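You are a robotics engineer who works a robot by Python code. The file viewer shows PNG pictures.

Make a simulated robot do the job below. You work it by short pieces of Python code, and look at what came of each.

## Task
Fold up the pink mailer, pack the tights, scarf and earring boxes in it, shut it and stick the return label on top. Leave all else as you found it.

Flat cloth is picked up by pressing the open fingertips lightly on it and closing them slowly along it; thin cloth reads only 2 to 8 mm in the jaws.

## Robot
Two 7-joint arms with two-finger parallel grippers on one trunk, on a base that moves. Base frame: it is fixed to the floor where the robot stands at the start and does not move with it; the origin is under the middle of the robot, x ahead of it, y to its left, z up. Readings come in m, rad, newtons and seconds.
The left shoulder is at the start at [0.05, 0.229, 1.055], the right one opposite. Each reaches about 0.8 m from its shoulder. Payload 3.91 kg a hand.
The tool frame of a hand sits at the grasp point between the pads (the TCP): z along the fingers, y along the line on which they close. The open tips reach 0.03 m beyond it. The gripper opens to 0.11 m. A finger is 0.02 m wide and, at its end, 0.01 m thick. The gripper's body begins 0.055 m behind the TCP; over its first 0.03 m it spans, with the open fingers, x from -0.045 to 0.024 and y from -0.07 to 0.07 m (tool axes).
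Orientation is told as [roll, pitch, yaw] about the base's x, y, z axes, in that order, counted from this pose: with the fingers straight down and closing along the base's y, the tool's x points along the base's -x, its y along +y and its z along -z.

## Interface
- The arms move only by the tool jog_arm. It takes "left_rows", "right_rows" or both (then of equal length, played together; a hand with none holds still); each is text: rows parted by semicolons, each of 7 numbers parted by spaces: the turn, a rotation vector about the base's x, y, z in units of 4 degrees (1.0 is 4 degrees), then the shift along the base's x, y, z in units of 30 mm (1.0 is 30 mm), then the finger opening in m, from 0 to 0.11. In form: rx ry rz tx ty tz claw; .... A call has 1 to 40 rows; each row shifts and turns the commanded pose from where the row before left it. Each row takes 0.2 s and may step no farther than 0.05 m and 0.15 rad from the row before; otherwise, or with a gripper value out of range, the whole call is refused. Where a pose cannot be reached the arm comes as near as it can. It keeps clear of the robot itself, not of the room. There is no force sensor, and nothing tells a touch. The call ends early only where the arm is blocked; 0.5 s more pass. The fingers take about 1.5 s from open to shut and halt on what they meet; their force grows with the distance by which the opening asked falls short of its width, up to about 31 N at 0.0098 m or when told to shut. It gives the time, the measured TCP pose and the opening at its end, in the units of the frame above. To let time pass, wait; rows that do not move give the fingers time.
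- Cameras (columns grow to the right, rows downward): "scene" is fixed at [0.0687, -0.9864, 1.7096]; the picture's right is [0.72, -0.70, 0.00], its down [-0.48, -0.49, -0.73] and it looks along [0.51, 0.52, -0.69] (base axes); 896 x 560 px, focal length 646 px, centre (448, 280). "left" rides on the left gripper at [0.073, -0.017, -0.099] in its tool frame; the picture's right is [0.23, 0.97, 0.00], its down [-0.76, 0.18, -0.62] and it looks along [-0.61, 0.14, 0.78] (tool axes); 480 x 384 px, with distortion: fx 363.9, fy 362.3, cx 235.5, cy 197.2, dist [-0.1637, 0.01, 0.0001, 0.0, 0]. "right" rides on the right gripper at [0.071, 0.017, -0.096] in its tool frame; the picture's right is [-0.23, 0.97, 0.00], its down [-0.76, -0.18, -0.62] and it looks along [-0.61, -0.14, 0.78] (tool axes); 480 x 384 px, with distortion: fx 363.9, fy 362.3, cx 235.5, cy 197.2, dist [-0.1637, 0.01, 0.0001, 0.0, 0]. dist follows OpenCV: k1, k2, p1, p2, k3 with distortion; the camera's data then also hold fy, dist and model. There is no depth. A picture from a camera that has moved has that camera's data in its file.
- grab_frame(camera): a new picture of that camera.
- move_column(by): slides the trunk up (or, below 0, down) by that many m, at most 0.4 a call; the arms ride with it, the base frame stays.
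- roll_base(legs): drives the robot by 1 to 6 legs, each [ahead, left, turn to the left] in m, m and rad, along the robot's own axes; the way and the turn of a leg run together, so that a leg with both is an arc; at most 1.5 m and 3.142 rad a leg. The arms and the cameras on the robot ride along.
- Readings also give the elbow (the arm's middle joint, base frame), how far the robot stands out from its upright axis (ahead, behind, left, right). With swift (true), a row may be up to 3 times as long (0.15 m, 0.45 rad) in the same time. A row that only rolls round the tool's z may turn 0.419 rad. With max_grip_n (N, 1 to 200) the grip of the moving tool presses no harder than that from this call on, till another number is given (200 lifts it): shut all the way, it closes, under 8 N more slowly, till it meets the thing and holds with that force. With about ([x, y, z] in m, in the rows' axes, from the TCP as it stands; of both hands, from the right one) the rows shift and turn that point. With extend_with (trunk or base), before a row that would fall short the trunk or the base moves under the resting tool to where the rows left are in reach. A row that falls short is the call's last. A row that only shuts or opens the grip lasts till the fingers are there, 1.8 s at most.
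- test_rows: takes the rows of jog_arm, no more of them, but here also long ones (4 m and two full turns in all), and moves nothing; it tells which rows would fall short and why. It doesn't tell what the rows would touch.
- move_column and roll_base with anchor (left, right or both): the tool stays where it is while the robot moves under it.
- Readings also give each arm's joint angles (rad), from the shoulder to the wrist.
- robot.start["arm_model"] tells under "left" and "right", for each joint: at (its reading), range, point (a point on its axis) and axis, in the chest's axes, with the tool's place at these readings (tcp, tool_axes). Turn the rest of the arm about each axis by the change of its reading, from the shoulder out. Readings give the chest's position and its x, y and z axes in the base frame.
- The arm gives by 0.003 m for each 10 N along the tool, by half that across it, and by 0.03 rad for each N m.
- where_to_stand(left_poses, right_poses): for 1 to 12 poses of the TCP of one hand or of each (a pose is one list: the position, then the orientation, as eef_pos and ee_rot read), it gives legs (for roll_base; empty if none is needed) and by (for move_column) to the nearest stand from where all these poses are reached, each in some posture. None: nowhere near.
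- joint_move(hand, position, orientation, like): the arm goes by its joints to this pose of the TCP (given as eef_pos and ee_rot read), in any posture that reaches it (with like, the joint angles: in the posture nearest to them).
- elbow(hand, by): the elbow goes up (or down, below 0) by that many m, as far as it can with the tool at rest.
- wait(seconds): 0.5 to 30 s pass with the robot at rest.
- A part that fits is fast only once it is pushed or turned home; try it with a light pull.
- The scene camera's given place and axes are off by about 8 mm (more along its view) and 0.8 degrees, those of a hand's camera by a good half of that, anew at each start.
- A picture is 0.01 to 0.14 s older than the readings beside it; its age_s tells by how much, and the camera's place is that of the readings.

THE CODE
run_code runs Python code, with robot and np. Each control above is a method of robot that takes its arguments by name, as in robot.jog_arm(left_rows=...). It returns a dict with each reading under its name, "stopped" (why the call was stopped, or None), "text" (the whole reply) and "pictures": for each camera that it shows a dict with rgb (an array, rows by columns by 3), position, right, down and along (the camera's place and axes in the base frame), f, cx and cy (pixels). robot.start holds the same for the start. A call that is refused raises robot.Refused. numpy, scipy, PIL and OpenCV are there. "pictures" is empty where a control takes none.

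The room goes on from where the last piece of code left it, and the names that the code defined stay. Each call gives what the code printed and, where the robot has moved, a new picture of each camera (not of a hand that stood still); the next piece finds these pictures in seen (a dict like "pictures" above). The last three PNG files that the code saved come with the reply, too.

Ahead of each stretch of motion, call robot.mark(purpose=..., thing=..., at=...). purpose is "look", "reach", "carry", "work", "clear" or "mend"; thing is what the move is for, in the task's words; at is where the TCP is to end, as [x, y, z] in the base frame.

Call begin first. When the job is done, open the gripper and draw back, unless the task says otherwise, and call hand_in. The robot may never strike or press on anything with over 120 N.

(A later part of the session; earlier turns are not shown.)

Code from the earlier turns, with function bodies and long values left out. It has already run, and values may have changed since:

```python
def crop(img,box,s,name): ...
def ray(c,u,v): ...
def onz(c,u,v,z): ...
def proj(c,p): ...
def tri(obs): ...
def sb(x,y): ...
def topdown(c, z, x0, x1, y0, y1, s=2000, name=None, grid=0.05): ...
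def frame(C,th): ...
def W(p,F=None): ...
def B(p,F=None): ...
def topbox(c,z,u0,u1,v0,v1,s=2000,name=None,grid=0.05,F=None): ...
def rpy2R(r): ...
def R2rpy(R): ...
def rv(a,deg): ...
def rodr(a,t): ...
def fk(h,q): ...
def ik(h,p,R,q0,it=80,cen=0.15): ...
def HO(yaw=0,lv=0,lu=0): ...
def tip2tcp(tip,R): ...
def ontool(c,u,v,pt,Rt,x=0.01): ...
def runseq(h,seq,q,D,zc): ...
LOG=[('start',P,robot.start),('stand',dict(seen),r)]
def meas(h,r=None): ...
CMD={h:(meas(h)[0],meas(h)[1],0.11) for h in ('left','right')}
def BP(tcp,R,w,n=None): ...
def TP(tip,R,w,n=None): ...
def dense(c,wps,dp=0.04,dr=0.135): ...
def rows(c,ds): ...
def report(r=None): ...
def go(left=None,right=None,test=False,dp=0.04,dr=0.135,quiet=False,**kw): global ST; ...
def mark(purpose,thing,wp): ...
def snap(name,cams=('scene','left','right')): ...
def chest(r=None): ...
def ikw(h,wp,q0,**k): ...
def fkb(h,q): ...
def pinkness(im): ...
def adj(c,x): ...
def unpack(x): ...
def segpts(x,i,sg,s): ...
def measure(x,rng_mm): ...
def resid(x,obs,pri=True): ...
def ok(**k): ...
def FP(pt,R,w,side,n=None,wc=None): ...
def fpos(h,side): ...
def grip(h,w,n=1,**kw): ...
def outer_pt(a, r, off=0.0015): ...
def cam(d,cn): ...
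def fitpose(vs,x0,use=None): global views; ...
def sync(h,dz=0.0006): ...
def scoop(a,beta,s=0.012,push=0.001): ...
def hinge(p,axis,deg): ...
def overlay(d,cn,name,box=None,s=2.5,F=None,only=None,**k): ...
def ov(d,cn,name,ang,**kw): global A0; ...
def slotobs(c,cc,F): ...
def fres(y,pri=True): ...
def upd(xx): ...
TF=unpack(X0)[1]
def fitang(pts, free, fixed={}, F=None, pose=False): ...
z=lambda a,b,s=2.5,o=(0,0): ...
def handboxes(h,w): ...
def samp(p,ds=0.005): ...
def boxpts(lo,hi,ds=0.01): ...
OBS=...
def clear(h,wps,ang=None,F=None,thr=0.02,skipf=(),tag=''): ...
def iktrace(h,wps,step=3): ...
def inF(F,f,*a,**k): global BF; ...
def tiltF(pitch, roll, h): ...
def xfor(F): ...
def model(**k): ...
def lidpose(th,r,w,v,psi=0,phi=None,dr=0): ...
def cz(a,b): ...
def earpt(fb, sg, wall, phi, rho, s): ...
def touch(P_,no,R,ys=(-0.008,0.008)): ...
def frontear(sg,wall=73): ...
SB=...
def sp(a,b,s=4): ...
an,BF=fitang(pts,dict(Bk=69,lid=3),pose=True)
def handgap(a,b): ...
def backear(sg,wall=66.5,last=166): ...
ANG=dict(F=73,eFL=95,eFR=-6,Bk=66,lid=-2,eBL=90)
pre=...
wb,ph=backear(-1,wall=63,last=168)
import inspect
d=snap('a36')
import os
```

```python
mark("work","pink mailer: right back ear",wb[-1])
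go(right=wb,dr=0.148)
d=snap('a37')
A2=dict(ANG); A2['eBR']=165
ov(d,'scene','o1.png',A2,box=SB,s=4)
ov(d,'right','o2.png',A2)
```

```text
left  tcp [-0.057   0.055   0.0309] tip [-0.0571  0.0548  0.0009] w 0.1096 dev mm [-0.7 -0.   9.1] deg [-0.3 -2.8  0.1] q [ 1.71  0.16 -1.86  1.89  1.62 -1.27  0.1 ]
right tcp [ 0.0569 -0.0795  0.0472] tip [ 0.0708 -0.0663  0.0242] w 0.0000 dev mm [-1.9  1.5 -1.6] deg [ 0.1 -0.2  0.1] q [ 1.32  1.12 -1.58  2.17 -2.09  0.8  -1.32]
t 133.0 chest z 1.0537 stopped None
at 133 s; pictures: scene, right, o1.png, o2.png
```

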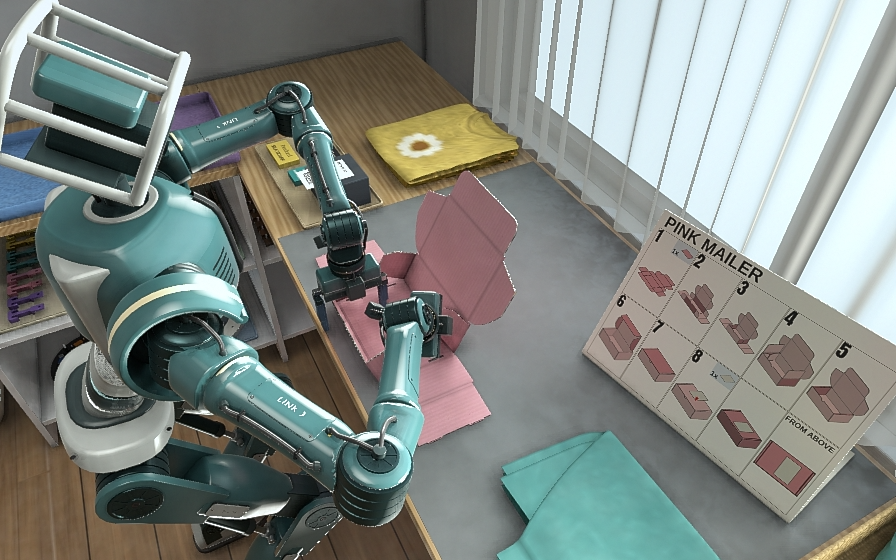

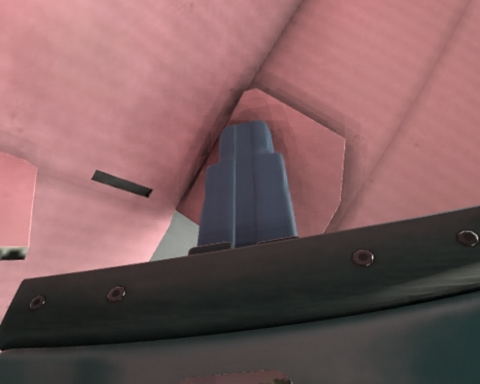

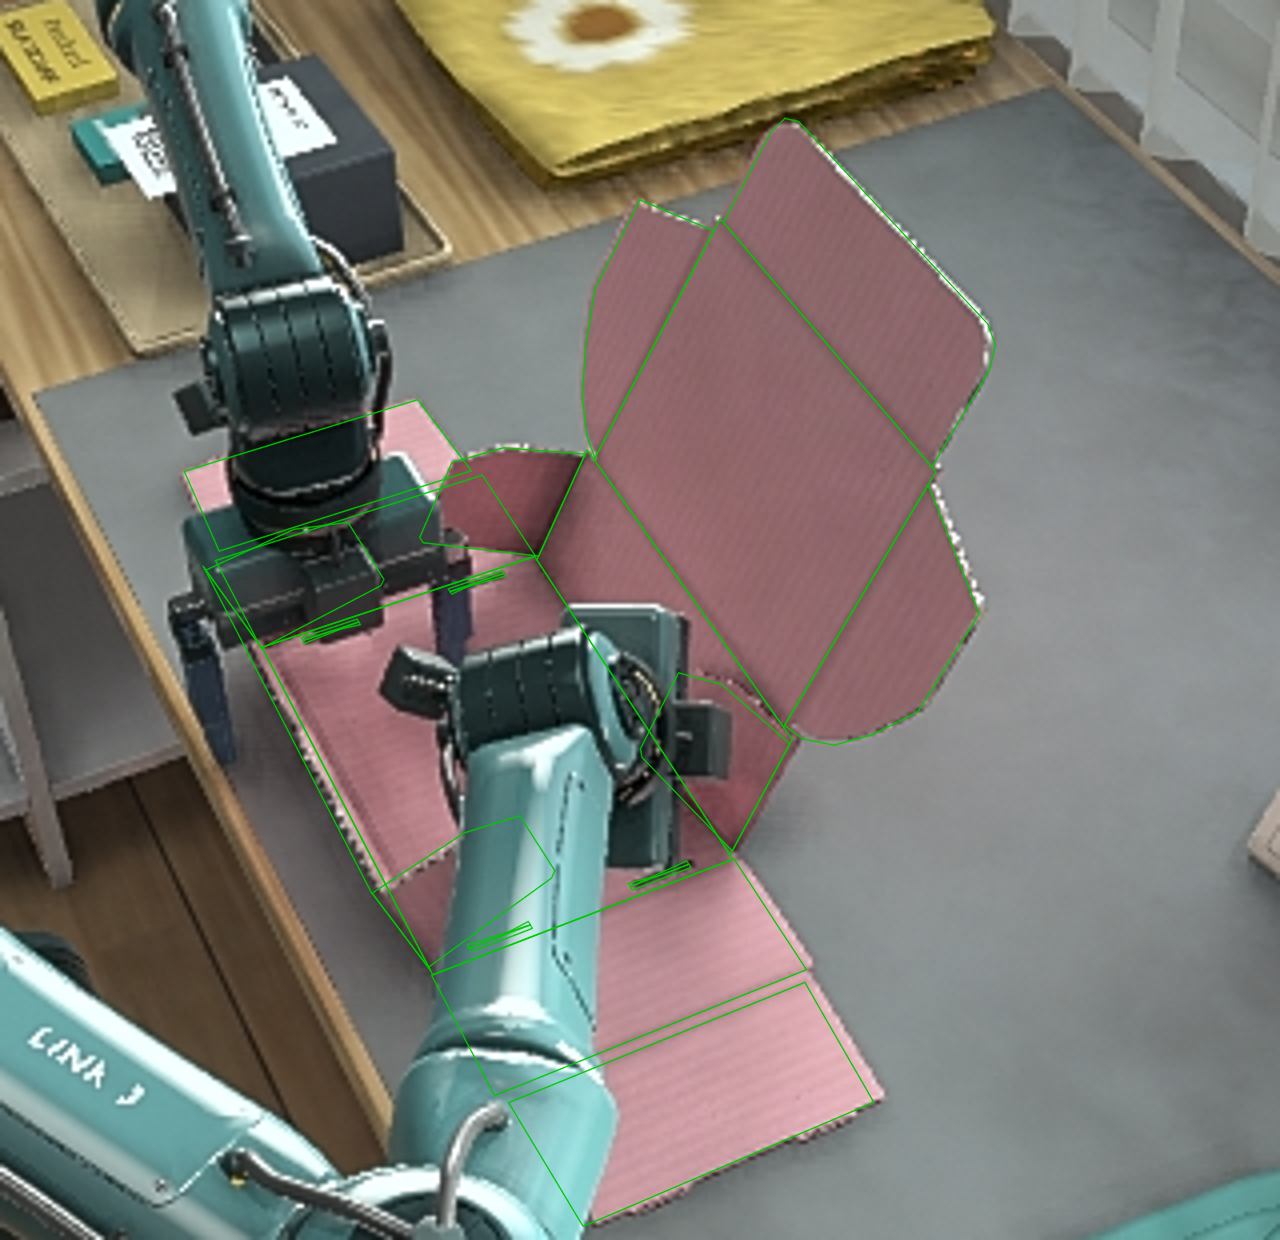

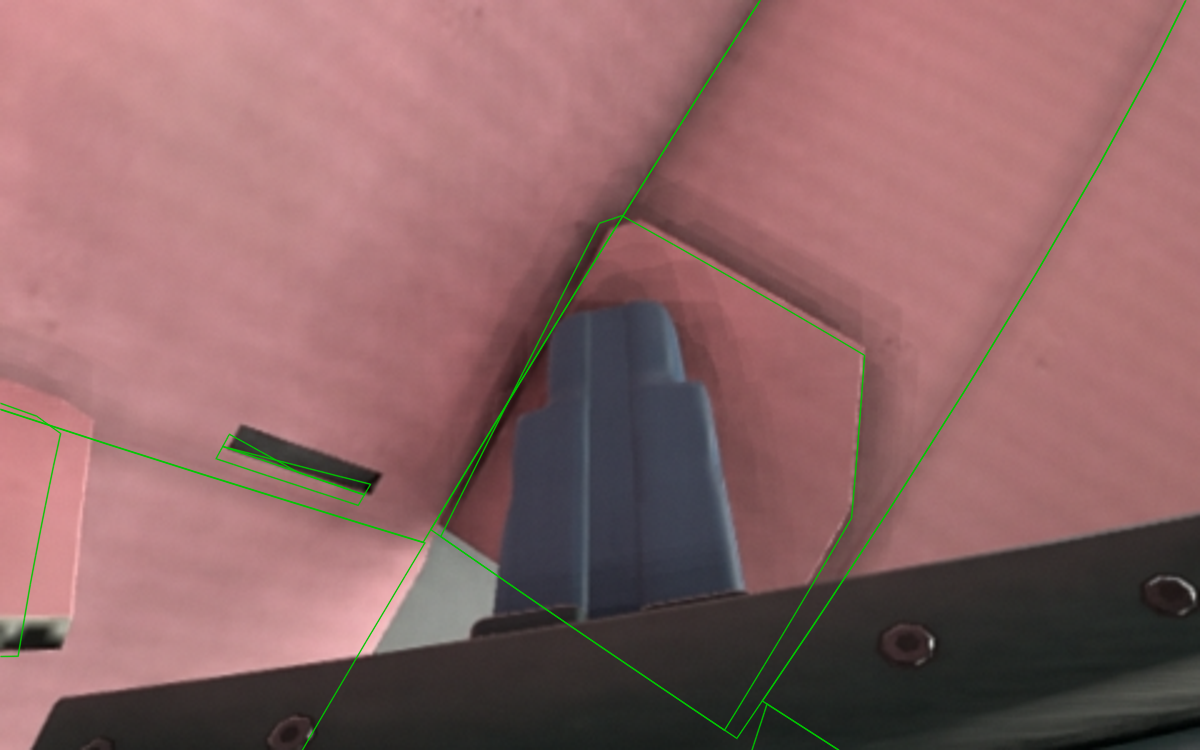

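```python
import dis
names=[k for k,v in globals().items() if callable(v) and getattr(v,'__code__',None) is not None and not k.startswith('_')]
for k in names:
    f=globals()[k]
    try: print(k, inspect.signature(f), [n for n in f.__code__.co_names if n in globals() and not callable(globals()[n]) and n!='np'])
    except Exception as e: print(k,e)
M=model(**ANG)
for k in ['eFL','eBL','sR','iR','wR','tuck','F']:
    print(k); print(np.round(M[k],4))
print(M.keys())
```

```text
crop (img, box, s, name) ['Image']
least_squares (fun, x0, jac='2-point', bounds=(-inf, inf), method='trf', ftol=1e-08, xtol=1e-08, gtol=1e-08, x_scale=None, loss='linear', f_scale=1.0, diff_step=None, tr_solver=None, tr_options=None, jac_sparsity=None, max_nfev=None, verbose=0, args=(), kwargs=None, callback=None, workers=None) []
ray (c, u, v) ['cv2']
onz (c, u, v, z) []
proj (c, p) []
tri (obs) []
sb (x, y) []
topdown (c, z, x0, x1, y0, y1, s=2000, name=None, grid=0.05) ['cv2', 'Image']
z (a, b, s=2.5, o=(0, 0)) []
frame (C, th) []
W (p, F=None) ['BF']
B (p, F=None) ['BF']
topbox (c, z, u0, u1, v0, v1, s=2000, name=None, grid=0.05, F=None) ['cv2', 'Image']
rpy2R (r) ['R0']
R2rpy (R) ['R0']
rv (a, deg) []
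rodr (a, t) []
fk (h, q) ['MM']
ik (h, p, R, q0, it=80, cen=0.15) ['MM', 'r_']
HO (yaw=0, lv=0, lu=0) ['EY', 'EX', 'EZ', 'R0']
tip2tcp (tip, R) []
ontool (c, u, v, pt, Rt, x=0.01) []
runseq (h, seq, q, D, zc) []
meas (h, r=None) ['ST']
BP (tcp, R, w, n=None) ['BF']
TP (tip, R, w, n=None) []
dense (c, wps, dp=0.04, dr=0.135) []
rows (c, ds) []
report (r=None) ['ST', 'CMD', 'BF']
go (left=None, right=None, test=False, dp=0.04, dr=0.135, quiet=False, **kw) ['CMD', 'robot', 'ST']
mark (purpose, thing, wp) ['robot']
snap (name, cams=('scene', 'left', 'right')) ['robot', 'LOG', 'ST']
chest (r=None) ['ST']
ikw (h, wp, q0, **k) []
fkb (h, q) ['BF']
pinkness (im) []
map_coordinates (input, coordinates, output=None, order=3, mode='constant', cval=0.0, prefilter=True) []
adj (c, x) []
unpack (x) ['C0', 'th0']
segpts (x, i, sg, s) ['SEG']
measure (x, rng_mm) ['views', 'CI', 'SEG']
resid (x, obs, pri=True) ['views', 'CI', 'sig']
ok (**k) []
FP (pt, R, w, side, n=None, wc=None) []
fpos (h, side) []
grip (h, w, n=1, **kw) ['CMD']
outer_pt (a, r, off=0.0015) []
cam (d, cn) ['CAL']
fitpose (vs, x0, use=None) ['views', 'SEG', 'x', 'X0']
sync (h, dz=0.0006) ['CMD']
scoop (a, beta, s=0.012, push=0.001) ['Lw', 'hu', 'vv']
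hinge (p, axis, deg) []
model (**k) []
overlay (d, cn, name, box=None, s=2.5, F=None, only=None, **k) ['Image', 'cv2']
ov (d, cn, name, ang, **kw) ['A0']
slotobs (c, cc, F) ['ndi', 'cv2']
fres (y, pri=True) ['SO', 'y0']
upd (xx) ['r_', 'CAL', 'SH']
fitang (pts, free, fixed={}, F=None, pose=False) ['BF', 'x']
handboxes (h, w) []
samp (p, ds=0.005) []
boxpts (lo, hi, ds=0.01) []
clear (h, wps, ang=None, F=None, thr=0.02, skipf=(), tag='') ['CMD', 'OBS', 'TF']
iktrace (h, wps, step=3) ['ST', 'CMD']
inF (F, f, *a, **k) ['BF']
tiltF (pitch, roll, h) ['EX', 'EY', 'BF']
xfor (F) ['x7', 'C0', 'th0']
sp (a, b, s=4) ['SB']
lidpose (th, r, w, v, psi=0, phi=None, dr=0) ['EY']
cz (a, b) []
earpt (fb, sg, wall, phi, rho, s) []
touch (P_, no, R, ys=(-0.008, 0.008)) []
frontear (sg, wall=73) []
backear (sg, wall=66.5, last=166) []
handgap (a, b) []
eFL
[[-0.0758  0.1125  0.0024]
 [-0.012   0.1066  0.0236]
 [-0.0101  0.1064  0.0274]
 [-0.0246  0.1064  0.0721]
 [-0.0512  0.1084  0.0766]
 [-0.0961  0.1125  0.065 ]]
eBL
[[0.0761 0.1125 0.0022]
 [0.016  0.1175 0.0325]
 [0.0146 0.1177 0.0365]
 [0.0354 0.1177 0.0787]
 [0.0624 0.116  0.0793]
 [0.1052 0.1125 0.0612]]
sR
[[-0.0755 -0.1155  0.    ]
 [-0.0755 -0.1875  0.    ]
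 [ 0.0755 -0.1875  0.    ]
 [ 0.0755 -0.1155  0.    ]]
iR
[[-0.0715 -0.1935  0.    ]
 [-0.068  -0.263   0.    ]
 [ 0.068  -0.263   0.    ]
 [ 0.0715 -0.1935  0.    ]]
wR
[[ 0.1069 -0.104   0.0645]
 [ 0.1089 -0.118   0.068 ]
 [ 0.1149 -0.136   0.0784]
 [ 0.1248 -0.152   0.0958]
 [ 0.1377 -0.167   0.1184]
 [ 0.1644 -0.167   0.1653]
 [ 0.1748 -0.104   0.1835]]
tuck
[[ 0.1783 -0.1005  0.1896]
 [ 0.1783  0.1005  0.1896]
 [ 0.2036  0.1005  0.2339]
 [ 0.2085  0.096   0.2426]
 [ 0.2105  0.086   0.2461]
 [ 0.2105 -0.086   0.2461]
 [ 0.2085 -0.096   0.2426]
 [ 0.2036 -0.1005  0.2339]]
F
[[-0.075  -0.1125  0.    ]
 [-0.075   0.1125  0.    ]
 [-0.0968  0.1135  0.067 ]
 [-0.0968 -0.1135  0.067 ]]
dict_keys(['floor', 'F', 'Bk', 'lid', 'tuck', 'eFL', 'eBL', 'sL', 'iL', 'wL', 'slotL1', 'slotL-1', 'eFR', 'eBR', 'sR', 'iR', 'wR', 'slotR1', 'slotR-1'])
at 133 s; pictures: none, as the robot has not moved
```

```python
for b in handboxes('right',0.04): print(b)
print(OBS)
print('robot origin in BF',B([0.2307,-0.1027,0]))
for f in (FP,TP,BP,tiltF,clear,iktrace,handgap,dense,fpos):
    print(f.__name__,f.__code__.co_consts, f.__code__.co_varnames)
print(FP([0,0,0],HO(0),0.1,1)); print(B(FP([0,0,0],HO(0),0.1,1)[0]))
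print(np.round(HO(-180,-48),2)); print(np.round(HO(-90),2))
```

```text
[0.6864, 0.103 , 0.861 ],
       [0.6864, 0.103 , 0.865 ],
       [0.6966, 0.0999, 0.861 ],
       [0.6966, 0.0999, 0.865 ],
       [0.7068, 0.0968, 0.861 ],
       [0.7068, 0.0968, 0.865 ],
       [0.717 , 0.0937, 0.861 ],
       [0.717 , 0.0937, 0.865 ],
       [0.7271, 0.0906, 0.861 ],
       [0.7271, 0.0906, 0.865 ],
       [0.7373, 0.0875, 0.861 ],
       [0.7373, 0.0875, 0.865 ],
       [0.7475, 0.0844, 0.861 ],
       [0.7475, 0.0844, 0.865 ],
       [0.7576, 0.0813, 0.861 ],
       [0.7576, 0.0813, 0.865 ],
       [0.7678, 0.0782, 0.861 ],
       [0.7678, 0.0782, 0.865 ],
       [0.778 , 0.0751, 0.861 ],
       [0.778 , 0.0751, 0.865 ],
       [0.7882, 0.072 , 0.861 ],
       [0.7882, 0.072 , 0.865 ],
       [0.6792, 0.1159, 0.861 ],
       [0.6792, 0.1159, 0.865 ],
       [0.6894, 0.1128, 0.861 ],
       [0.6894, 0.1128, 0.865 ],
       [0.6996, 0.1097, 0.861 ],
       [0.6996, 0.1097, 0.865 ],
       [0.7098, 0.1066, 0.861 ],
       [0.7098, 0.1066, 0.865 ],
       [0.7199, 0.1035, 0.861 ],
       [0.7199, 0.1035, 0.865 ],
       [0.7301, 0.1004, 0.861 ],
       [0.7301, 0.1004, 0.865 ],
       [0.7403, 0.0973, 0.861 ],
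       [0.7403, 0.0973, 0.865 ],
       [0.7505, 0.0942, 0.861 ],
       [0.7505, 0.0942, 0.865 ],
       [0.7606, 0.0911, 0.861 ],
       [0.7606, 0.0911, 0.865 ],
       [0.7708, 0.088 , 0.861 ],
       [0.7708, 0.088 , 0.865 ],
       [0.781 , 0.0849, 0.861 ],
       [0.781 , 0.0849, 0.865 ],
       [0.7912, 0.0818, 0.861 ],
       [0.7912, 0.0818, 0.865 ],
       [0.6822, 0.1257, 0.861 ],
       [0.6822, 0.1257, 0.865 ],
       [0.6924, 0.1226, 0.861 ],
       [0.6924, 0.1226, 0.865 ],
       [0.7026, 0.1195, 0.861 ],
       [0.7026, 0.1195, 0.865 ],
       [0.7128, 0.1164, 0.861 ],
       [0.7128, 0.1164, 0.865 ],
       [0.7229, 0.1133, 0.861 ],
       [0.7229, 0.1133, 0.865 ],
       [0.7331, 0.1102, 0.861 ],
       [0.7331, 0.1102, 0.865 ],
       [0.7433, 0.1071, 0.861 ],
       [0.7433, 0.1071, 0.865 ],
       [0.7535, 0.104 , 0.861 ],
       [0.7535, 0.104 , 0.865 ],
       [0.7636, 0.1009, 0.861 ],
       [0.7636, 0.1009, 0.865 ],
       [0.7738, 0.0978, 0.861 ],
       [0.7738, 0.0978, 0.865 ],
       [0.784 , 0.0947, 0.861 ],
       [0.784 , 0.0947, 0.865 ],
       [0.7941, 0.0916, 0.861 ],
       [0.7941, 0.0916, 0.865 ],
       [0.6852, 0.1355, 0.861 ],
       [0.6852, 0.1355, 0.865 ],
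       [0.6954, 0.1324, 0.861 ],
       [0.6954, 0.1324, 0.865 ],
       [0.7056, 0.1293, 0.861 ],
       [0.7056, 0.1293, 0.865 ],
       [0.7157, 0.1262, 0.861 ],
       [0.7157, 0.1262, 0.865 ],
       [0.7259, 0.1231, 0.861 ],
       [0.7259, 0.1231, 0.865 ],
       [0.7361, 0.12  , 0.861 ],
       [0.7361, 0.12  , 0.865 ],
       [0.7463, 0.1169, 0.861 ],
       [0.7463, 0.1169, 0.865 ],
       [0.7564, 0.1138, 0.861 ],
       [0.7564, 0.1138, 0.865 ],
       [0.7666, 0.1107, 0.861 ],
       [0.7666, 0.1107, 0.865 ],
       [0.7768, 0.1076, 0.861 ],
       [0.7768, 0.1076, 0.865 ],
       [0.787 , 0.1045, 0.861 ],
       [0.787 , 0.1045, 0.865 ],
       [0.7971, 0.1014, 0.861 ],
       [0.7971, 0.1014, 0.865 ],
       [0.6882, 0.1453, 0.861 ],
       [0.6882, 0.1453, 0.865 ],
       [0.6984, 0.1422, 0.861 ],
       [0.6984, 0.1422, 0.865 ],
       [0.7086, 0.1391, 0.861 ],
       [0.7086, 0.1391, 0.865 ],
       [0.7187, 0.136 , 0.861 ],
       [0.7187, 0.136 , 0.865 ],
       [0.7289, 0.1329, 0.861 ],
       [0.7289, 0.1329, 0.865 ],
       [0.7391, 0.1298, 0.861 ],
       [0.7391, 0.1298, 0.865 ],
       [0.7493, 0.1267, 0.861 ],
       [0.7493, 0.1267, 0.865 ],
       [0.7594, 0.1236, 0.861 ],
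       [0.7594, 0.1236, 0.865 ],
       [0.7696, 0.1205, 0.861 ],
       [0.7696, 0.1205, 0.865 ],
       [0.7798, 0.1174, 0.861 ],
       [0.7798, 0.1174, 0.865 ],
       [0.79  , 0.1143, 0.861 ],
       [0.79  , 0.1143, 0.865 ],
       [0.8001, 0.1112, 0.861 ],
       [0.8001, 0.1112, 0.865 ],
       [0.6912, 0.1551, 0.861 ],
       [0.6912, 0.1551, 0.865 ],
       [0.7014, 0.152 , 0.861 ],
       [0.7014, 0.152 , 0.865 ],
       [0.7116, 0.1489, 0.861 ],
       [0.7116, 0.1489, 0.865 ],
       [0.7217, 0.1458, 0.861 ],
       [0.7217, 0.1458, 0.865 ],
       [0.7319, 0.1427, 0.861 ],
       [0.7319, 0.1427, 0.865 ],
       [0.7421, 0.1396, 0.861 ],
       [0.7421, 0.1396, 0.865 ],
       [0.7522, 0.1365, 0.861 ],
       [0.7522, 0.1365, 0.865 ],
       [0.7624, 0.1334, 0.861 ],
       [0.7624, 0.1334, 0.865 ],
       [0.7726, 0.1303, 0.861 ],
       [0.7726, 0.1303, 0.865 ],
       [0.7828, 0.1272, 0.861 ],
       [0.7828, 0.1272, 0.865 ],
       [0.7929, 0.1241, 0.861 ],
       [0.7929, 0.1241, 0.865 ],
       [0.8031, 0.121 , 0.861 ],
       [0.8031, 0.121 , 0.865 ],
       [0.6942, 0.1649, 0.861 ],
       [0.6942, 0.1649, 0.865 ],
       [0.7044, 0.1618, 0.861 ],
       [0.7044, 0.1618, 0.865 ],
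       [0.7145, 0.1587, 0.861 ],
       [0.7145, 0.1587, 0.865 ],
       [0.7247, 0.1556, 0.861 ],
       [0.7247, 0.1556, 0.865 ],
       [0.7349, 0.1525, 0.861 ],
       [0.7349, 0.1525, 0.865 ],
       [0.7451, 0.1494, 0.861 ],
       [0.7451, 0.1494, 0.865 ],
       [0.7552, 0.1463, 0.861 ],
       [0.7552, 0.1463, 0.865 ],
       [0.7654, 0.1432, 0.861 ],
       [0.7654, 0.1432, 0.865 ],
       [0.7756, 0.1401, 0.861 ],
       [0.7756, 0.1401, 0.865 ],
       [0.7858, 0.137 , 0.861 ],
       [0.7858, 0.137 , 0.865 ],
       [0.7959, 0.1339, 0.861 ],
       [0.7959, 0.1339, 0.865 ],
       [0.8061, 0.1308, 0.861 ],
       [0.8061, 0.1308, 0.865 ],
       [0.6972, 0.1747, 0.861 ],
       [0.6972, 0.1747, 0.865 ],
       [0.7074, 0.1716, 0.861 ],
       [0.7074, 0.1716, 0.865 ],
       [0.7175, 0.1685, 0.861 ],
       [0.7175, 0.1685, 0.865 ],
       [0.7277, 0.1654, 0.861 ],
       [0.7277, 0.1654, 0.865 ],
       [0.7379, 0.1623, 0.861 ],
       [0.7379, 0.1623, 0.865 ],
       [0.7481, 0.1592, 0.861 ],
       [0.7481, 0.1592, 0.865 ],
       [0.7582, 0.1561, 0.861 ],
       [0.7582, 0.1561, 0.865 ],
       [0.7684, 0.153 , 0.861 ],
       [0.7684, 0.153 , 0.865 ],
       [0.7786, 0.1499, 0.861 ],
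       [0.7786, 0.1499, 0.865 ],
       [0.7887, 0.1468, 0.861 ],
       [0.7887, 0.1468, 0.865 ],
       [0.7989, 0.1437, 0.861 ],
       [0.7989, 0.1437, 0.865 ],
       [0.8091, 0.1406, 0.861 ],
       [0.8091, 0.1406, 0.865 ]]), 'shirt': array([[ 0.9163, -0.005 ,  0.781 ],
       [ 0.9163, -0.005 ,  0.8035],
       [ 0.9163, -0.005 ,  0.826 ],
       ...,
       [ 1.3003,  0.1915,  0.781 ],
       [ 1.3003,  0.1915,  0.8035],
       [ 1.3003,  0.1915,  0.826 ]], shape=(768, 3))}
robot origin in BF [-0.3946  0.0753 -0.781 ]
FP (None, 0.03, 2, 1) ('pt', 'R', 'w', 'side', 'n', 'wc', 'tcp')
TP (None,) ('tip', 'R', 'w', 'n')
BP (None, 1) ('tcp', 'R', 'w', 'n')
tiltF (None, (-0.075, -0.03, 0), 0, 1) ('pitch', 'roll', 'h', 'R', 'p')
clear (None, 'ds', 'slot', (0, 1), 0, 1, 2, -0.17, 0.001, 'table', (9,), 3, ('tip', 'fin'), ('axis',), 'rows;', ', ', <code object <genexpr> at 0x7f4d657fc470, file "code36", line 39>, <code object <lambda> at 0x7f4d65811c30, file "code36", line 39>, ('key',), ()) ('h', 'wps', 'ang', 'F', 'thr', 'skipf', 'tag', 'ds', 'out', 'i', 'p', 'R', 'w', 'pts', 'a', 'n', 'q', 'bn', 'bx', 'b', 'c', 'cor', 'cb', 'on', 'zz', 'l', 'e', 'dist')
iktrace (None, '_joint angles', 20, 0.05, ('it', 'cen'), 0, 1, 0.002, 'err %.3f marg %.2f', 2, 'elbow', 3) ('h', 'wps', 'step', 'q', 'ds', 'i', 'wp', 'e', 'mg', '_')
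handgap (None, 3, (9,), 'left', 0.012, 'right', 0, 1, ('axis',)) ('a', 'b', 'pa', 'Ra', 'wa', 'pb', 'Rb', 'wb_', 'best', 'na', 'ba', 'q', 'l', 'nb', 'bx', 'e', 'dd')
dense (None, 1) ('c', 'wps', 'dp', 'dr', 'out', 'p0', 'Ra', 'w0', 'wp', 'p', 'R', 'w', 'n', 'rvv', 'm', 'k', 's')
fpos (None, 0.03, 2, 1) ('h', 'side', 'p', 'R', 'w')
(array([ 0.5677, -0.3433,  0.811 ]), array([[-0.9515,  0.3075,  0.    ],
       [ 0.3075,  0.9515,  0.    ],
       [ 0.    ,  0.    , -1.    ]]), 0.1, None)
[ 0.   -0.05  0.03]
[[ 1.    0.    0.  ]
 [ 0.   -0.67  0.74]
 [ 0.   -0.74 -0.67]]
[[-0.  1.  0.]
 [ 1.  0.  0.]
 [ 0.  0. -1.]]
at 133 s; pictures: none, as the robot has not moved
```

```python
for b in handboxes('right',0.04): print(b)
print(list(OBS.keys()))
```

```text
tip+1
fin+1
tip-1
fin-1
body
wrist
cam
stalk
['card', 'cloth', 'disp', 'label', 'shirt']
at 133 s; pictures: none, as the robot has not moved
```

```python
for k,b in handboxes('right',0.04).items(): print(k,b)
print(list(LOG.keys()) if isinstance(LOG,dict) else len(LOG))
d=LOG['a36'] if isinstance(LOG,dict) else None
c=cam(d,'right')
print(d.keys())
from PIL import Image
im=d['right']['rgb'] if 'right' in d else None
crop(im,(180,105,320,265),7,'f1.png')
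```

```text
tip+1 [[-0.01   0.02   0.005]
 [ 0.01   0.028  0.03 ]]
fin+1 [[-0.01   0.02  -0.055]
 [ 0.01   0.034  0.005]]
tip-1 [[-0.01  -0.028  0.005]
 [ 0.01  -0.02   0.03 ]]
fin-1 [[-0.01  -0.034 -0.055]
 [ 0.01  -0.02   0.005]]
body [[-0.045 -0.07  -0.125]
 [ 0.026  0.07  -0.055]]
wrist [[-0.045 -0.045 -0.235]
 [ 0.045  0.045 -0.125]]
cam [[ 0.055 -0.005 -0.135]
 [ 0.1    0.039 -0.085]]
stalk [[ 0.02   0.002 -0.16 ]
 [ 0.08   0.032 -0.11 ]]
33
Traceback (most recent call last):
  File "code63", line 4, in <module>
    c=cam(d,'right')
  File "code17", line 3, in cam
    def cam(d,cn): return adj(d[cn],CAL[cn])
                              ~^^^^
TypeError: 'NoneType' object is not subscriptable
at 133 s; pictures: none, as the robot has not moved
```

```python
import numpy as np, cv2
from PIL import Image, ImageDraw
def d2(a): return np.array([-np.cos(a),np.sin(a)])
def chain(q):
    P0=np.zeros(2); P1=P0+0.072*d2(q[0]); P2=P1+0.006*d2(q[0]+q[1]); P3=P2+0.0695*d2(q.sum()); return [P0,P1,P2,P3]
def hand2(st):
    # st: tip centre x,z, psi(deg), w ; returns rects (origin, ez, ey, ylo,yhi,zlo,zhi)
    x,zz,psi,w=st; ps=np.radians(psi); ez=np.array([np.cos(ps),-np.sin(ps)]); ey=np.array([np.sin(ps),np.cos(ps)])
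    o=np.array([x,zz]); R=[]
    for sg in (1,-1):
        for th,z0,z1 in ((0.009,-0.025,0),(0.014,-0.085,-0.025)):
            a,b=sorted((sg*w/2,sg*(w/2+th))); R.append((o+ey*sg*w/2,ez,ey,a-sg*w/2,b-sg*w/2,z0,z1))
    R.append((o,ez,ey,-0.07,0.07,-0.155,-0.085))
    return R
def sim2(path,mu=0.8,kr=1.0,N=250,lim=(92,140,140),q0=(8,3,3)):
    q=np.radians(np.array(q0,float)); qm=q.copy(); k=0.35*np.array([1,kr,kr]); anc={}; out=[]
    path=np.array(path,float); kc=3000.; 
    for i in range(len(path)-1):
        for j in range(N):
            st=path[i]+(path[i+1]-path[i])*(j+1)/N; R=hand2(st)
            for it in range(2):
                P=chain(q); tau=-k*(q-0.5*qm); Hs=np.diag(k+0.3); cont={}
                for n in range(3):
                    ex=q[n]-np.radians(lim[n])
                    if ex>0: tau[n]-=30*ex; Hs[n,n]+=30
                for ri,(o,ez,ey,y0,y1,z0,z1) in enumerate(R):
                    cs=[]
                    for ci,(yy,zc) in enumerate(((y0,z1),(y1,z1),(y0,z0),(y1,z0))):
                        c=o+ey*yy+ez*zc
                        for seg in (0,2):
                            a,b=P[seg],P[seg+1]; L=np.linalg.norm(b-a); t=(b-a)/L; nn=np.array([t[1],-t[0]]) # inner normal
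                            s_=(c-a)@t; dd=(c-a)@nn
                            if 0<s_<L and -0.00125<dd<0.004: cs.append(((ri,ci,seg),c,nn,dd+0.00125,seg,s_,-1))
                    for pi in (1,2,3):
                        l=P[pi]-o; yy,zc=l@ey,l@ez; e=0.00125
                        if y0-e<yy<y1+e and z0-e<zc<z1+e:
                            opts=[(y1+e-yy,ey),(yy-y0+e,-ey),(z1+e-zc,ez)]; pen,nn=min(opts,key=lambda t:t[0])
                            cs.append(((ri,'p',pi),P[pi],nn,pen,pi-1,(zc if nn is not ez else yy),1))
                    for key,c,nn,pen,seg,sl,typ in cs:
                        J=np.zeros((2,3))
                        for n in range(seg+1):
                            r=c-P[n]; J[:,n]=[r[1],-r[0]]
                        Fn=kc*pen
                        if typ<0: t=(P[seg+1]-P[seg]); t=t/np.linalg.norm(t); sgn=1
                        else: t=ez if nn is not ez else ey; sgn=-1
                        a0=anc.get(key,sl); Ft=sgn*kc*(sl-a0); stick=abs(Ft)<=mu*Fn
                        if not stick: Ft=np.sign(Ft)*mu*Fn; a0=sl-sgn*Ft/kc
                        cont[key]=a0; tau+=J.T@(Fn*nn+Ft*t); Hs+=kc*J.T@J
                anc=cont; q=q+np.linalg.solve(Hs,tau); qm=np.maximum(qm,q)
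            if (j+1)%(N//2)==0: out.append((st.copy(),q.copy(),list(cont.keys())))
    return out
def draw2(outs,name):
    n=len(outs[0]); cols=7; rws=-(-n//cols); S=900; cw,ch=300,230
    im=Image.new('RGB',(cols*cw,rws*ch),'white'); dr=ImageDraw.Draw(im)
    for i in range(n):
        ox,oy=(i%cols)*cw+210,(i//cols)*ch+215
        T=lambda p:(ox+p[0]*S,oy-p[1]*S)
        dr.line([T((-0.23,-0.0015)),T((0.09,-0.0015))],fill='gray'); dr.line([T((0.003,0.002)),T((0.003,0.067))],fill='orange')
        for o,ez,ey,y0,y1,z0,z1 in hand2(outs[0][i][0]):
            dr.polygon([T(o+ey*a+ez*b) for a,b in ((y0,z0),(y0,z1),(y1,z1),(y1,z0))],outline='blue')
        for oo,col in zip(outs,('red','green','purple','brown')):
            dr.line([T(p) for p in chain(oo[i][1])],fill=col,width=2)
        dr.text((ox-200,oy-210),'\n'.join(str(np.round(np.degrees(oo[i][1])).astype(int)) for oo in outs),fill='black')
    im.save(name)
def Apt(s,g,r):
    q=np.radians([s,g/2,g/2]); P=chain(q); t=d2(q.sum()); nn=np.array([t[1],-t[0]]); return P[2]+r*t-0.00125*nn
def stA(s,g,r,psi,w,corner=0.0):
    ps=np.radians(psi); ey=np.array([np.sin(ps),np.cos(ps)]); c=Apt(s,g,r)-ey*(w/2+corner); return [c[0],c[1],psi,w]
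def stAB(g,r,psi,s=90):
    # B's pad tip on the outer wall
    ps=np.radians(psi); ey=np.array([np.sin(ps),np.cos(ps)]); A=Apt(s,g,r); w=(A[0]+0.00125)/ey[0]; c=A-ey*w/2
    return [c[0],c[1],psi,w]
path=[[-0.122,0.011,42,0], stA(28,22,0.043,42,0,0.009), stA(48,36,0.043,42,0.02,0.009), stA(70,48,0.043,42,0.045,0.004), stAB(60,0.045,45), stAB(90,0.045,52), stAB(120,0.045,64), stAB(150,0.045,78), stAB(178,0.045,90)]
print(np.round(path,4))
import time; t0=time.time()
outs=[sim2(path,mu,kr,N=120) for mu,kr in ((0.3,1),(1.2,1),(0.3,0.5),(0.8,2))]
print(time.time()-t0)
draw2(outs,'s2.png')
```

```text
[[-0.122   0.011  42.      0.    ]
 [-0.1029  0.063  42.      0.    ]
 [-0.0691  0.0875 42.      0.02  ]
 [-0.0229  0.0925 42.      0.045 ]
 [ 0.02    0.0795 45.      0.0602]
 [ 0.024   0.0578 52.      0.0641]
 [ 0.0218  0.0424 64.      0.0512]
 [ 0.0141  0.032  78.      0.0313]
 [ 0.0038  0.0272 90.      0.0101]]
13.471694946289062
at 133 s; pictures: none, as the robot has not moved
```

View /workdir/runs/start0/s2.png

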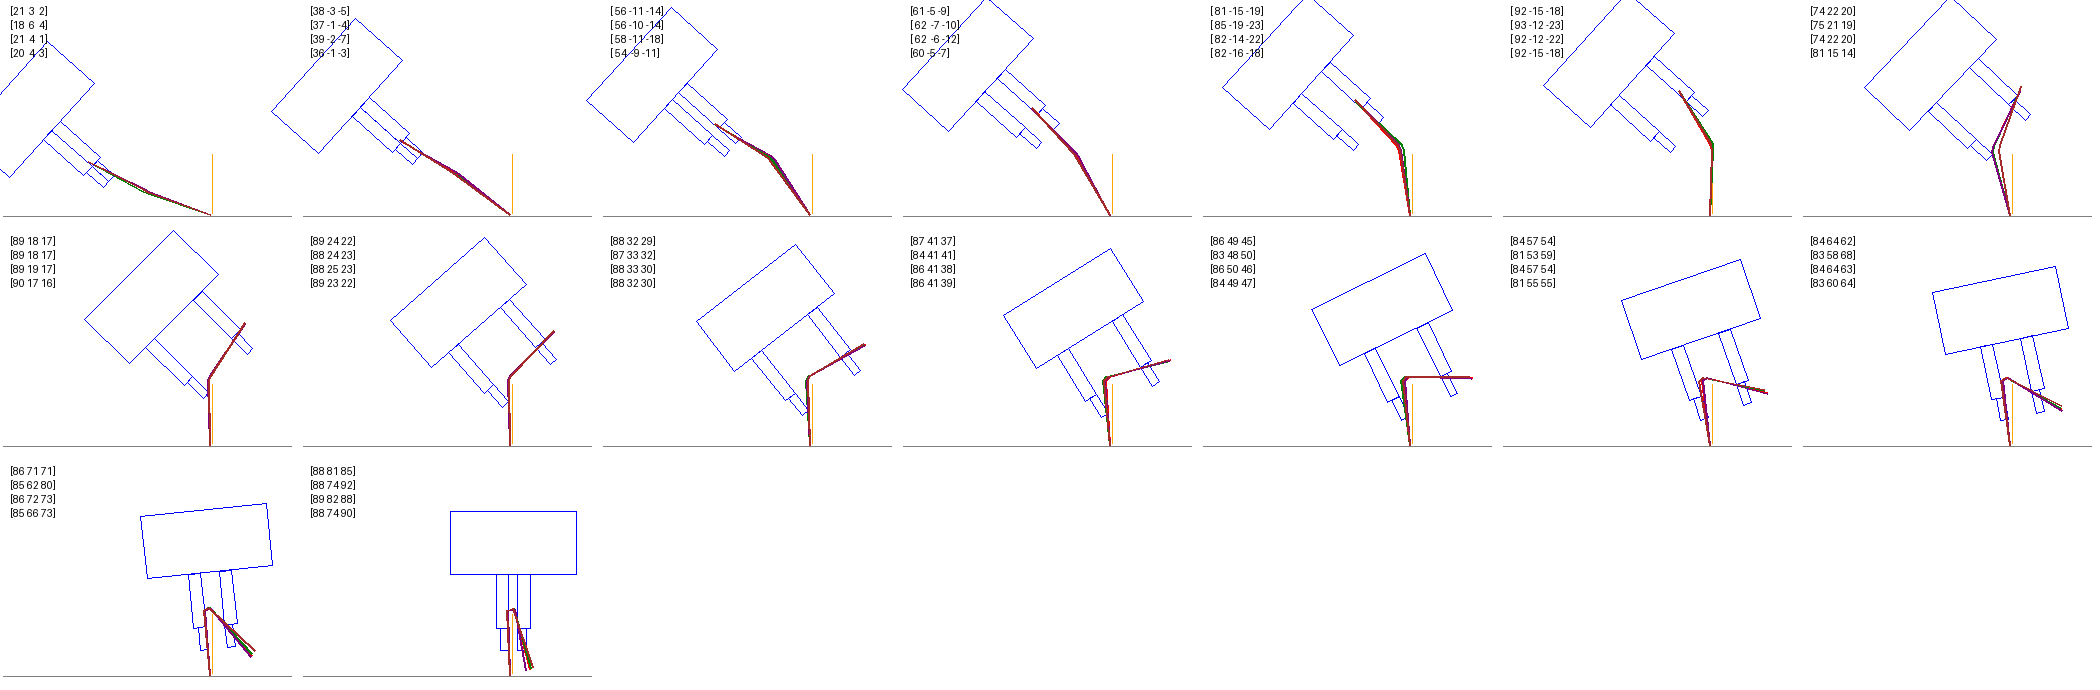

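```python
path=[[-0.122,0.011,42,0],[-0.122,0.011,42,0], stA(28,22,0.043,42,0,0.009), stA(48,36,0.043,42,0.02,0.009), stA(70,48,0.043,42,0.045,0.004), stAB(60,0.045,45), stAB(90,0.045,52), stAB(120,0.045,64), stAB(150,0.045,78), stAB(178,0.045,90)]
outs=[sim2(path,mu,kr,N=160,q0=(17,6,6)) for mu,kr in ((0.3,1),(1.2,1),(0.3,0.5),(0.8,2))]
draw2(outs,'s2.png')
```

```text
at 133 s; pictures: none, as the robot has not moved
```

View /workdir/runs/start0/s2.png

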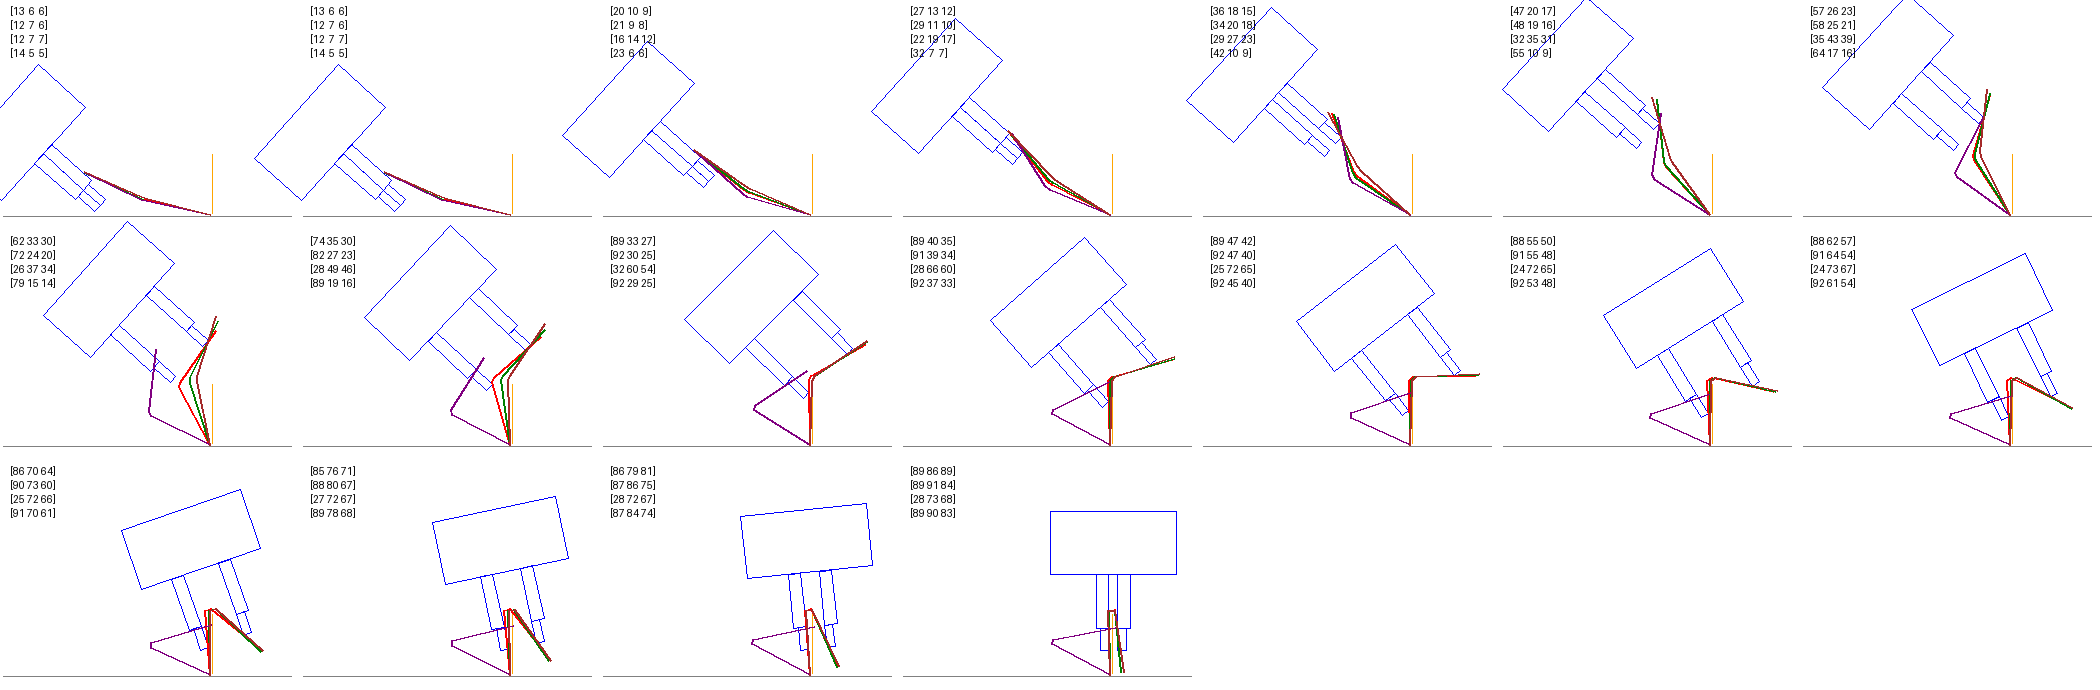

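```python
path=[[-0.127,0.011,42,0],[-0.115,0.016,42,0], stA(30,22,0.036,42,0,0.009), stA(52,34,0.033,42,0.015,0.009), stA(74,46,0.036,42,0.04,0.004), stAB(60,0.042,45), stAB(78,0.045,49), stAB(120,0.045,64), stAB(150,0.045,78), stAB(178,0.045,90)]
print(np.round(path,4))
outs=[sim2(path,mu,kr,N=160,q0=(17,6,6)) for mu,kr in ((0.3,1),(1.2,1),(0.3,0.5),(0.8,2))]
draw2(outs,'s2.png')
def side_wp(st,sg,u,yaw,n=None,dz=0.0015):
    x,zz,psi,w=st
    return TP([u,sg*(0.1155-x),zz+dz],HO(yaw,sg*(90-psi)),w,n)
out=[TP((0.048,-0.086,0.04),HO(-36,-24,24),0),TP((0.032,-0.112,0.055),HO(-28,-20,18),0),TP((0.01,-0.125,0.10),HO(-8,-14,10),0)]
for yaw in (0,-180):
    print('yaw',yaw)
    mid=[TP((-0.02,-0.22,0.11),HO(yaw*0.5,-35),0)]
    w=out+mid+[side_wp([-0.18,0.05,42,0],-1,-0.052,yaw)]+[side_wp(s,-1,-0.045,yaw) for s in path]
    iktrace('right',w,step=4)
    ok(right=w[:7]) 
```

```text
[[-0.127   0.011  42.      0.    ]
 [-0.115   0.016  42.      0.    ]
 [-0.0961  0.0608 42.      0.    ]
 [-0.0611  0.0829 42.      0.015 ]
 [-0.0183  0.0891 42.      0.04  ]
 [ 0.0187  0.0793 45.      0.0566]
 [ 0.0231  0.066  49.      0.0646]
 [ 0.0218  0.0424 64.      0.0512]
 [ 0.0141  0.032  78.      0.0313]
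 [ 0.0038  0.0272 90.      0.0101]]
yaw 0
0 err 0.000 marg 0.30 [ 1.4   1.18 -1.56  2.21 -1.87  0.93 -1.48] elbow [-0.2  -0.43  0.25]
4 err 0.000 marg 0.32 [ 1.53  1.19 -1.46  2.2  -1.57  1.28 -1.88] elbow [-0.2  -0.43  0.27]
8 err 0.000 marg 0.27 [ 1.43  1.53 -1.37  1.96 -1.    1.36 -2.73] elbow [-0.3  -0.46  0.27]
10 err 0.029 marg 0.00 [ 1.36  1.65 -1.52  1.83 -0.82  1.32 -3.  ] elbow [-0.34 -0.46  0.28]
11 err 0.078 marg 0.00 [ 1.55  1.68 -1.79  1.73 -0.75  1.35 -3.  ] elbow [-0.34 -0.46  0.27]
12 err 0.073 marg 0.00 [ 1.65  1.65 -1.94  1.78 -0.76  1.25 -3.  ] elbow [-0.33 -0.46  0.27]
13 err 0.071 marg 0.00 [ 1.61  1.6  -1.98  1.83 -0.76  1.14 -3.  ] elbow [-0.32 -0.46  0.27]
14 err 0.059 marg 0.00 [ 1.59  1.6  -1.94  1.86 -0.77  1.12 -3.  ] elbow [-0.32 -0.46  0.27]
15 err 0.034 marg 0.00 [ 1.61  1.61 -1.89  1.91 -0.79  1.14 -3.  ] elbow [-0.32 -0.46  0.27]
16 err 0.011 marg 0.00 [ 1.61  1.62 -1.82  1.95 -0.8   1.17 -3.  ] elbow [-0.33 -0.46  0.27]
20 err 0.000 marg 0.25 [ 1.49  1.52 -1.62  2.13 -0.87  1.04 -2.76] elbow [-0.3  -0.46  0.27]
24 err 0.000 marg 0.26 [ 1.44  1.25 -1.55  2.25 -1.41  1.14 -2.17] elbow [-0.22 -0.44  0.26]
28 err 0.000 marg 0.26 [ 1.54  0.99 -1.63  2.26 -1.64  1.52 -1.84] elbow [-0.14 -0.39  0.27]
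15 rows: every row is in reach
yaw -180
0 err 0.000 marg 0.30 [ 1.4   1.18 -1.56  2.21 -1.87  0.93 -1.48] elbow [-0.2  -0.43  0.25]
4 err 0.000 marg 0.32 [ 1.53  1.19 -1.46  2.2  -1.57  1.28 -1.88] elbow [-0.2  -0.43  0.27]
8 err 0.000 marg 0.39 [ 1.56  1.25 -1.43  2.13 -1.37  1.39 -1.77] elbow [-0.22 -0.44  0.27]
12 err 0.000 marg 0.47 [ 1.52  1.37 -1.41  2.05 -1.2   1.4  -1.5 ] elbow [-0.25 -0.45  0.27]
16 err 0.000 marg 0.54 [ 1.45  1.5  -1.38  1.97 -1.04  1.37 -1.23] elbow [-0.29 -0.46  0.27]
20 err 0.000 marg 0.61 [ 1.36  1.57 -1.37  1.9  -0.93  1.37 -0.9 ] elbow [-0.31 -0.46  0.27]
24 err 0.000 marg 0.64 [ 1.25  1.62 -1.37  1.82 -0.83  1.37 -0.57] elbow [-0.32 -0.46  0.27]
28 err 0.000 marg 0.67 [ 1.12  1.66 -1.37  1.75 -0.72  1.33 -0.24] elbow [-0.34 -0.46  0.28]
32 err 0.000 marg 0.65 [ 1.01  1.59 -1.37  1.86 -0.76  1.11 -0.07] elbow [-0.32 -0.46  0.27]
36 err 0.000 marg 0.46 [ 1.07  1.59 -1.22  2.05 -0.81  1.12  0.24] elbow [-0.32 -0.46  0.27]
40 err 0.000 marg 0.30 [ 1.09  1.37 -1.2   2.22 -1.18  1.03  0.7 ] elbow [-0.26 -0.45  0.24]
44 err 0.000 marg 0.25 [ 1.27  1.1  -1.33  2.27 -1.61  1.45  1.17] elbow [-0.18 -0.42  0.23]
46 err 0.000 marg 0.26 [ 1.38  0.98 -1.45  2.26 -1.68  1.61  1.29] elbow [-0.15 -0.39  0.24]
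33 rows: every row is in reach
at 133 s; pictures: scene
```

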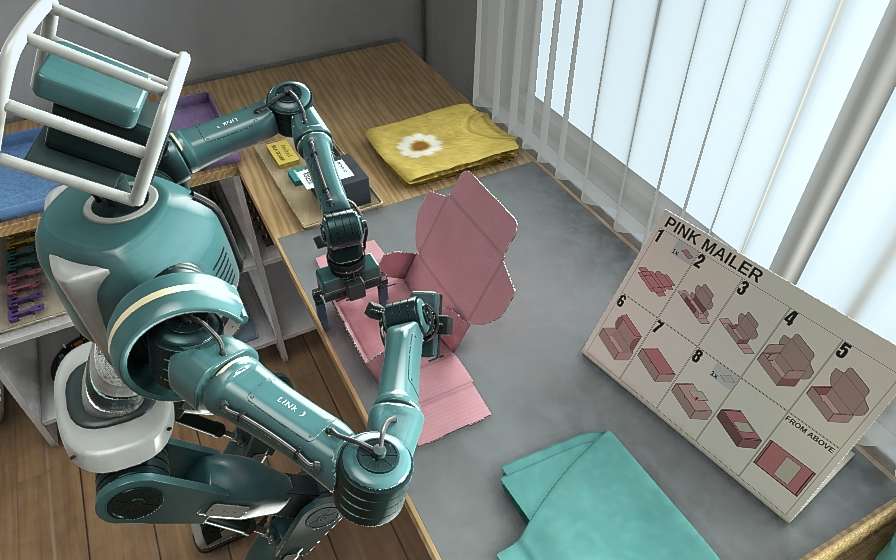

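View /workdir/runs/start0/s2.png

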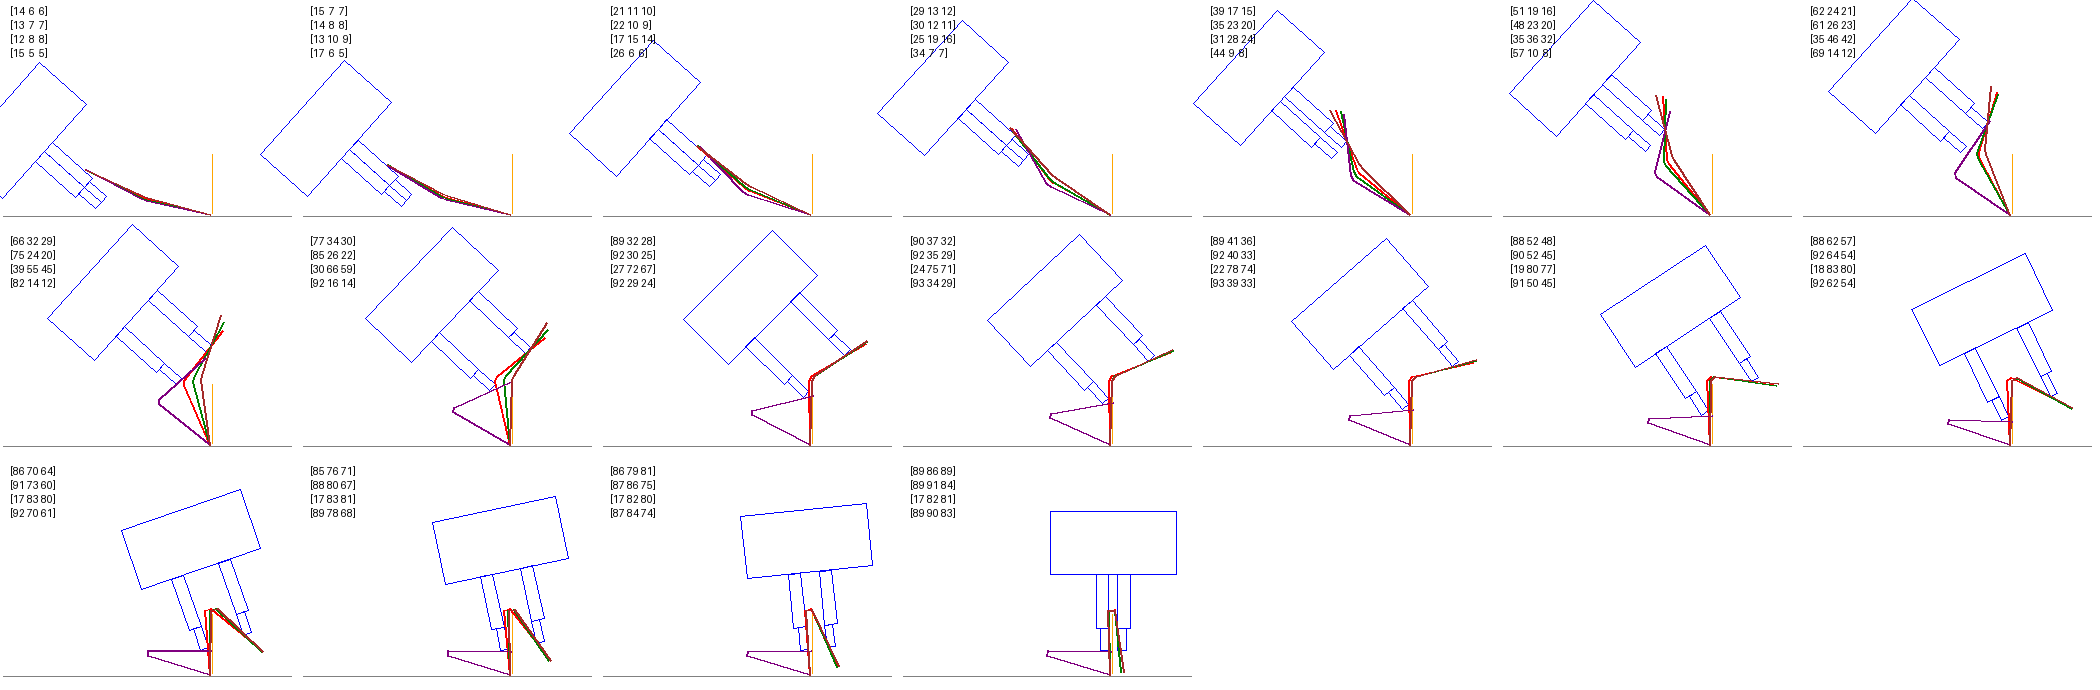

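```python
ANG['eBR']=85
pts=[]
Rl=HO(-90)
outR=[TP((0.048,-0.086,0.04),HO(-36,-24,24),0),TP((0.032,-0.112,0.055),HO(-28,-20,18),0),TP((0.012,-0.135,0.09),HO(-20,-22,10),0),
      TP((-0.02,-0.22,0.10),HO(-25,-36,3),0),TP((-0.05,-0.295,0.065),HO(-28,-45),0)]
ins=[TP((-0.052,-0.275,0.036),HO(-28,-45),0),TP((-0.052,-0.250,0.013),HO(-28,-45),0)]
yaws=[-28,-28,-20,-10,0,0,0,0,0,0]
rollw=[side_wp(s,-1,u,y) for s,y,u in zip(path,yaws,[-0.052,-0.052,-0.045,-0.04,-0.035,-0.03,-0.03,-0.03,-0.03,-0.03])]
iktrace('right',outR+ins+rollw[1:],step=2)
ok(right=outR+ins+rollw[1:])
clear('right',outR+ins,ANG,thr=0.012)
print(np.round(BF[1].T@CMD['right'][1],2)); print(np.round(HO(-36,-24,24),2))
```

```text
0 err 0.000 marg 0.30 [ 1.4   1.18 -1.56  2.21 -1.87  0.93 -1.48] elbow [-0.2  -0.43  0.25]
2 err 0.000 marg 0.30 [ 1.45  1.22 -1.51  2.21 -1.71  1.09 -1.67] elbow [-0.21 -0.43  0.26]
4 err 0.000 marg 0.35 [ 1.5   1.28 -1.43  2.16 -1.43  1.24 -1.93] elbow [-0.22 -0.44  0.27]
6 err 0.000 marg 0.45 [ 1.43  1.49 -1.39  2.06 -1.14  1.24 -2.22] elbow [-0.29 -0.46  0.27]
8 err 0.000 marg 0.52 [ 1.35  1.62 -1.4   1.93 -0.92  1.29 -2.48] elbow [-0.33 -0.46  0.28]
10 err 0.000 marg 0.28 [ 1.27  1.68 -1.47  1.76 -0.77  1.35 -2.72] elbow [-0.34 -0.46  0.28]
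12 err 0.000 marg 0.28 [ 1.18  1.63 -1.54  1.86 -0.81  1.13 -2.72] elbow [-0.33 -0.46  0.27]
14 err 0.000 marg 0.29 [ 1.18  1.62 -1.48  1.92 -0.77  1.13 -2.71] elbow [-0.33 -0.46  0.27]
16 err 0.000 marg 0.29 [ 1.22  1.6  -1.4   2.   -0.8   1.14 -2.72] elbow [-0.32 -0.46  0.27]
18 err 0.000 marg 0.27 [ 1.22  1.54 -1.34  2.07 -0.85  1.09 -2.74] elbow [-0.3  -0.46  0.27]
20 err 0.000 marg 0.37 [ 1.2   1.38 -1.3   2.14 -1.05  1.02 -2.55] elbow [-0.26 -0.45  0.25]
22 err 0.000 marg 0.33 [ 1.22  1.28 -1.31  2.18 -1.31  1.12 -2.31] elbow [-0.23 -0.44  0.24]
24 err 0.000 marg 0.31 [ 1.29  1.15 -1.36  2.21 -1.52  1.32 -2.09] elbow [-0.19 -0.42  0.24]
26 err 0.000 marg 0.31 [ 1.39  1.02 -1.45  2.21 -1.63  1.5  -1.94] elbow [-0.16 -0.4   0.24]
27 err 0.000 marg 0.31 [ 1.44  0.97 -1.51  2.2  -1.66  1.58 -1.88] elbow [-0.14 -0.39  0.25]
28 rows: every row is in reach
 right 13 rows; fin-1-eBR -0.005@1, tip-1-eBR -0.004@2, tip+1-eBR -0.003@2, fin+1-eBR 0.002@1, tip-1-iR 0.005@12, tip-1-table 0.006@12, tip+1-iR 0.010@12, tip+1-table 0.011@12
[[-0.8   0.39  0.46]
 [ 0.59  0.68  0.44]
 [-0.14  0.62 -0.77]]
[[-0.84  0.4   0.37]
 [ 0.54  0.74  0.41]
 [-0.11  0.54 -0.83]]
at 133 s; pictures: scene
```

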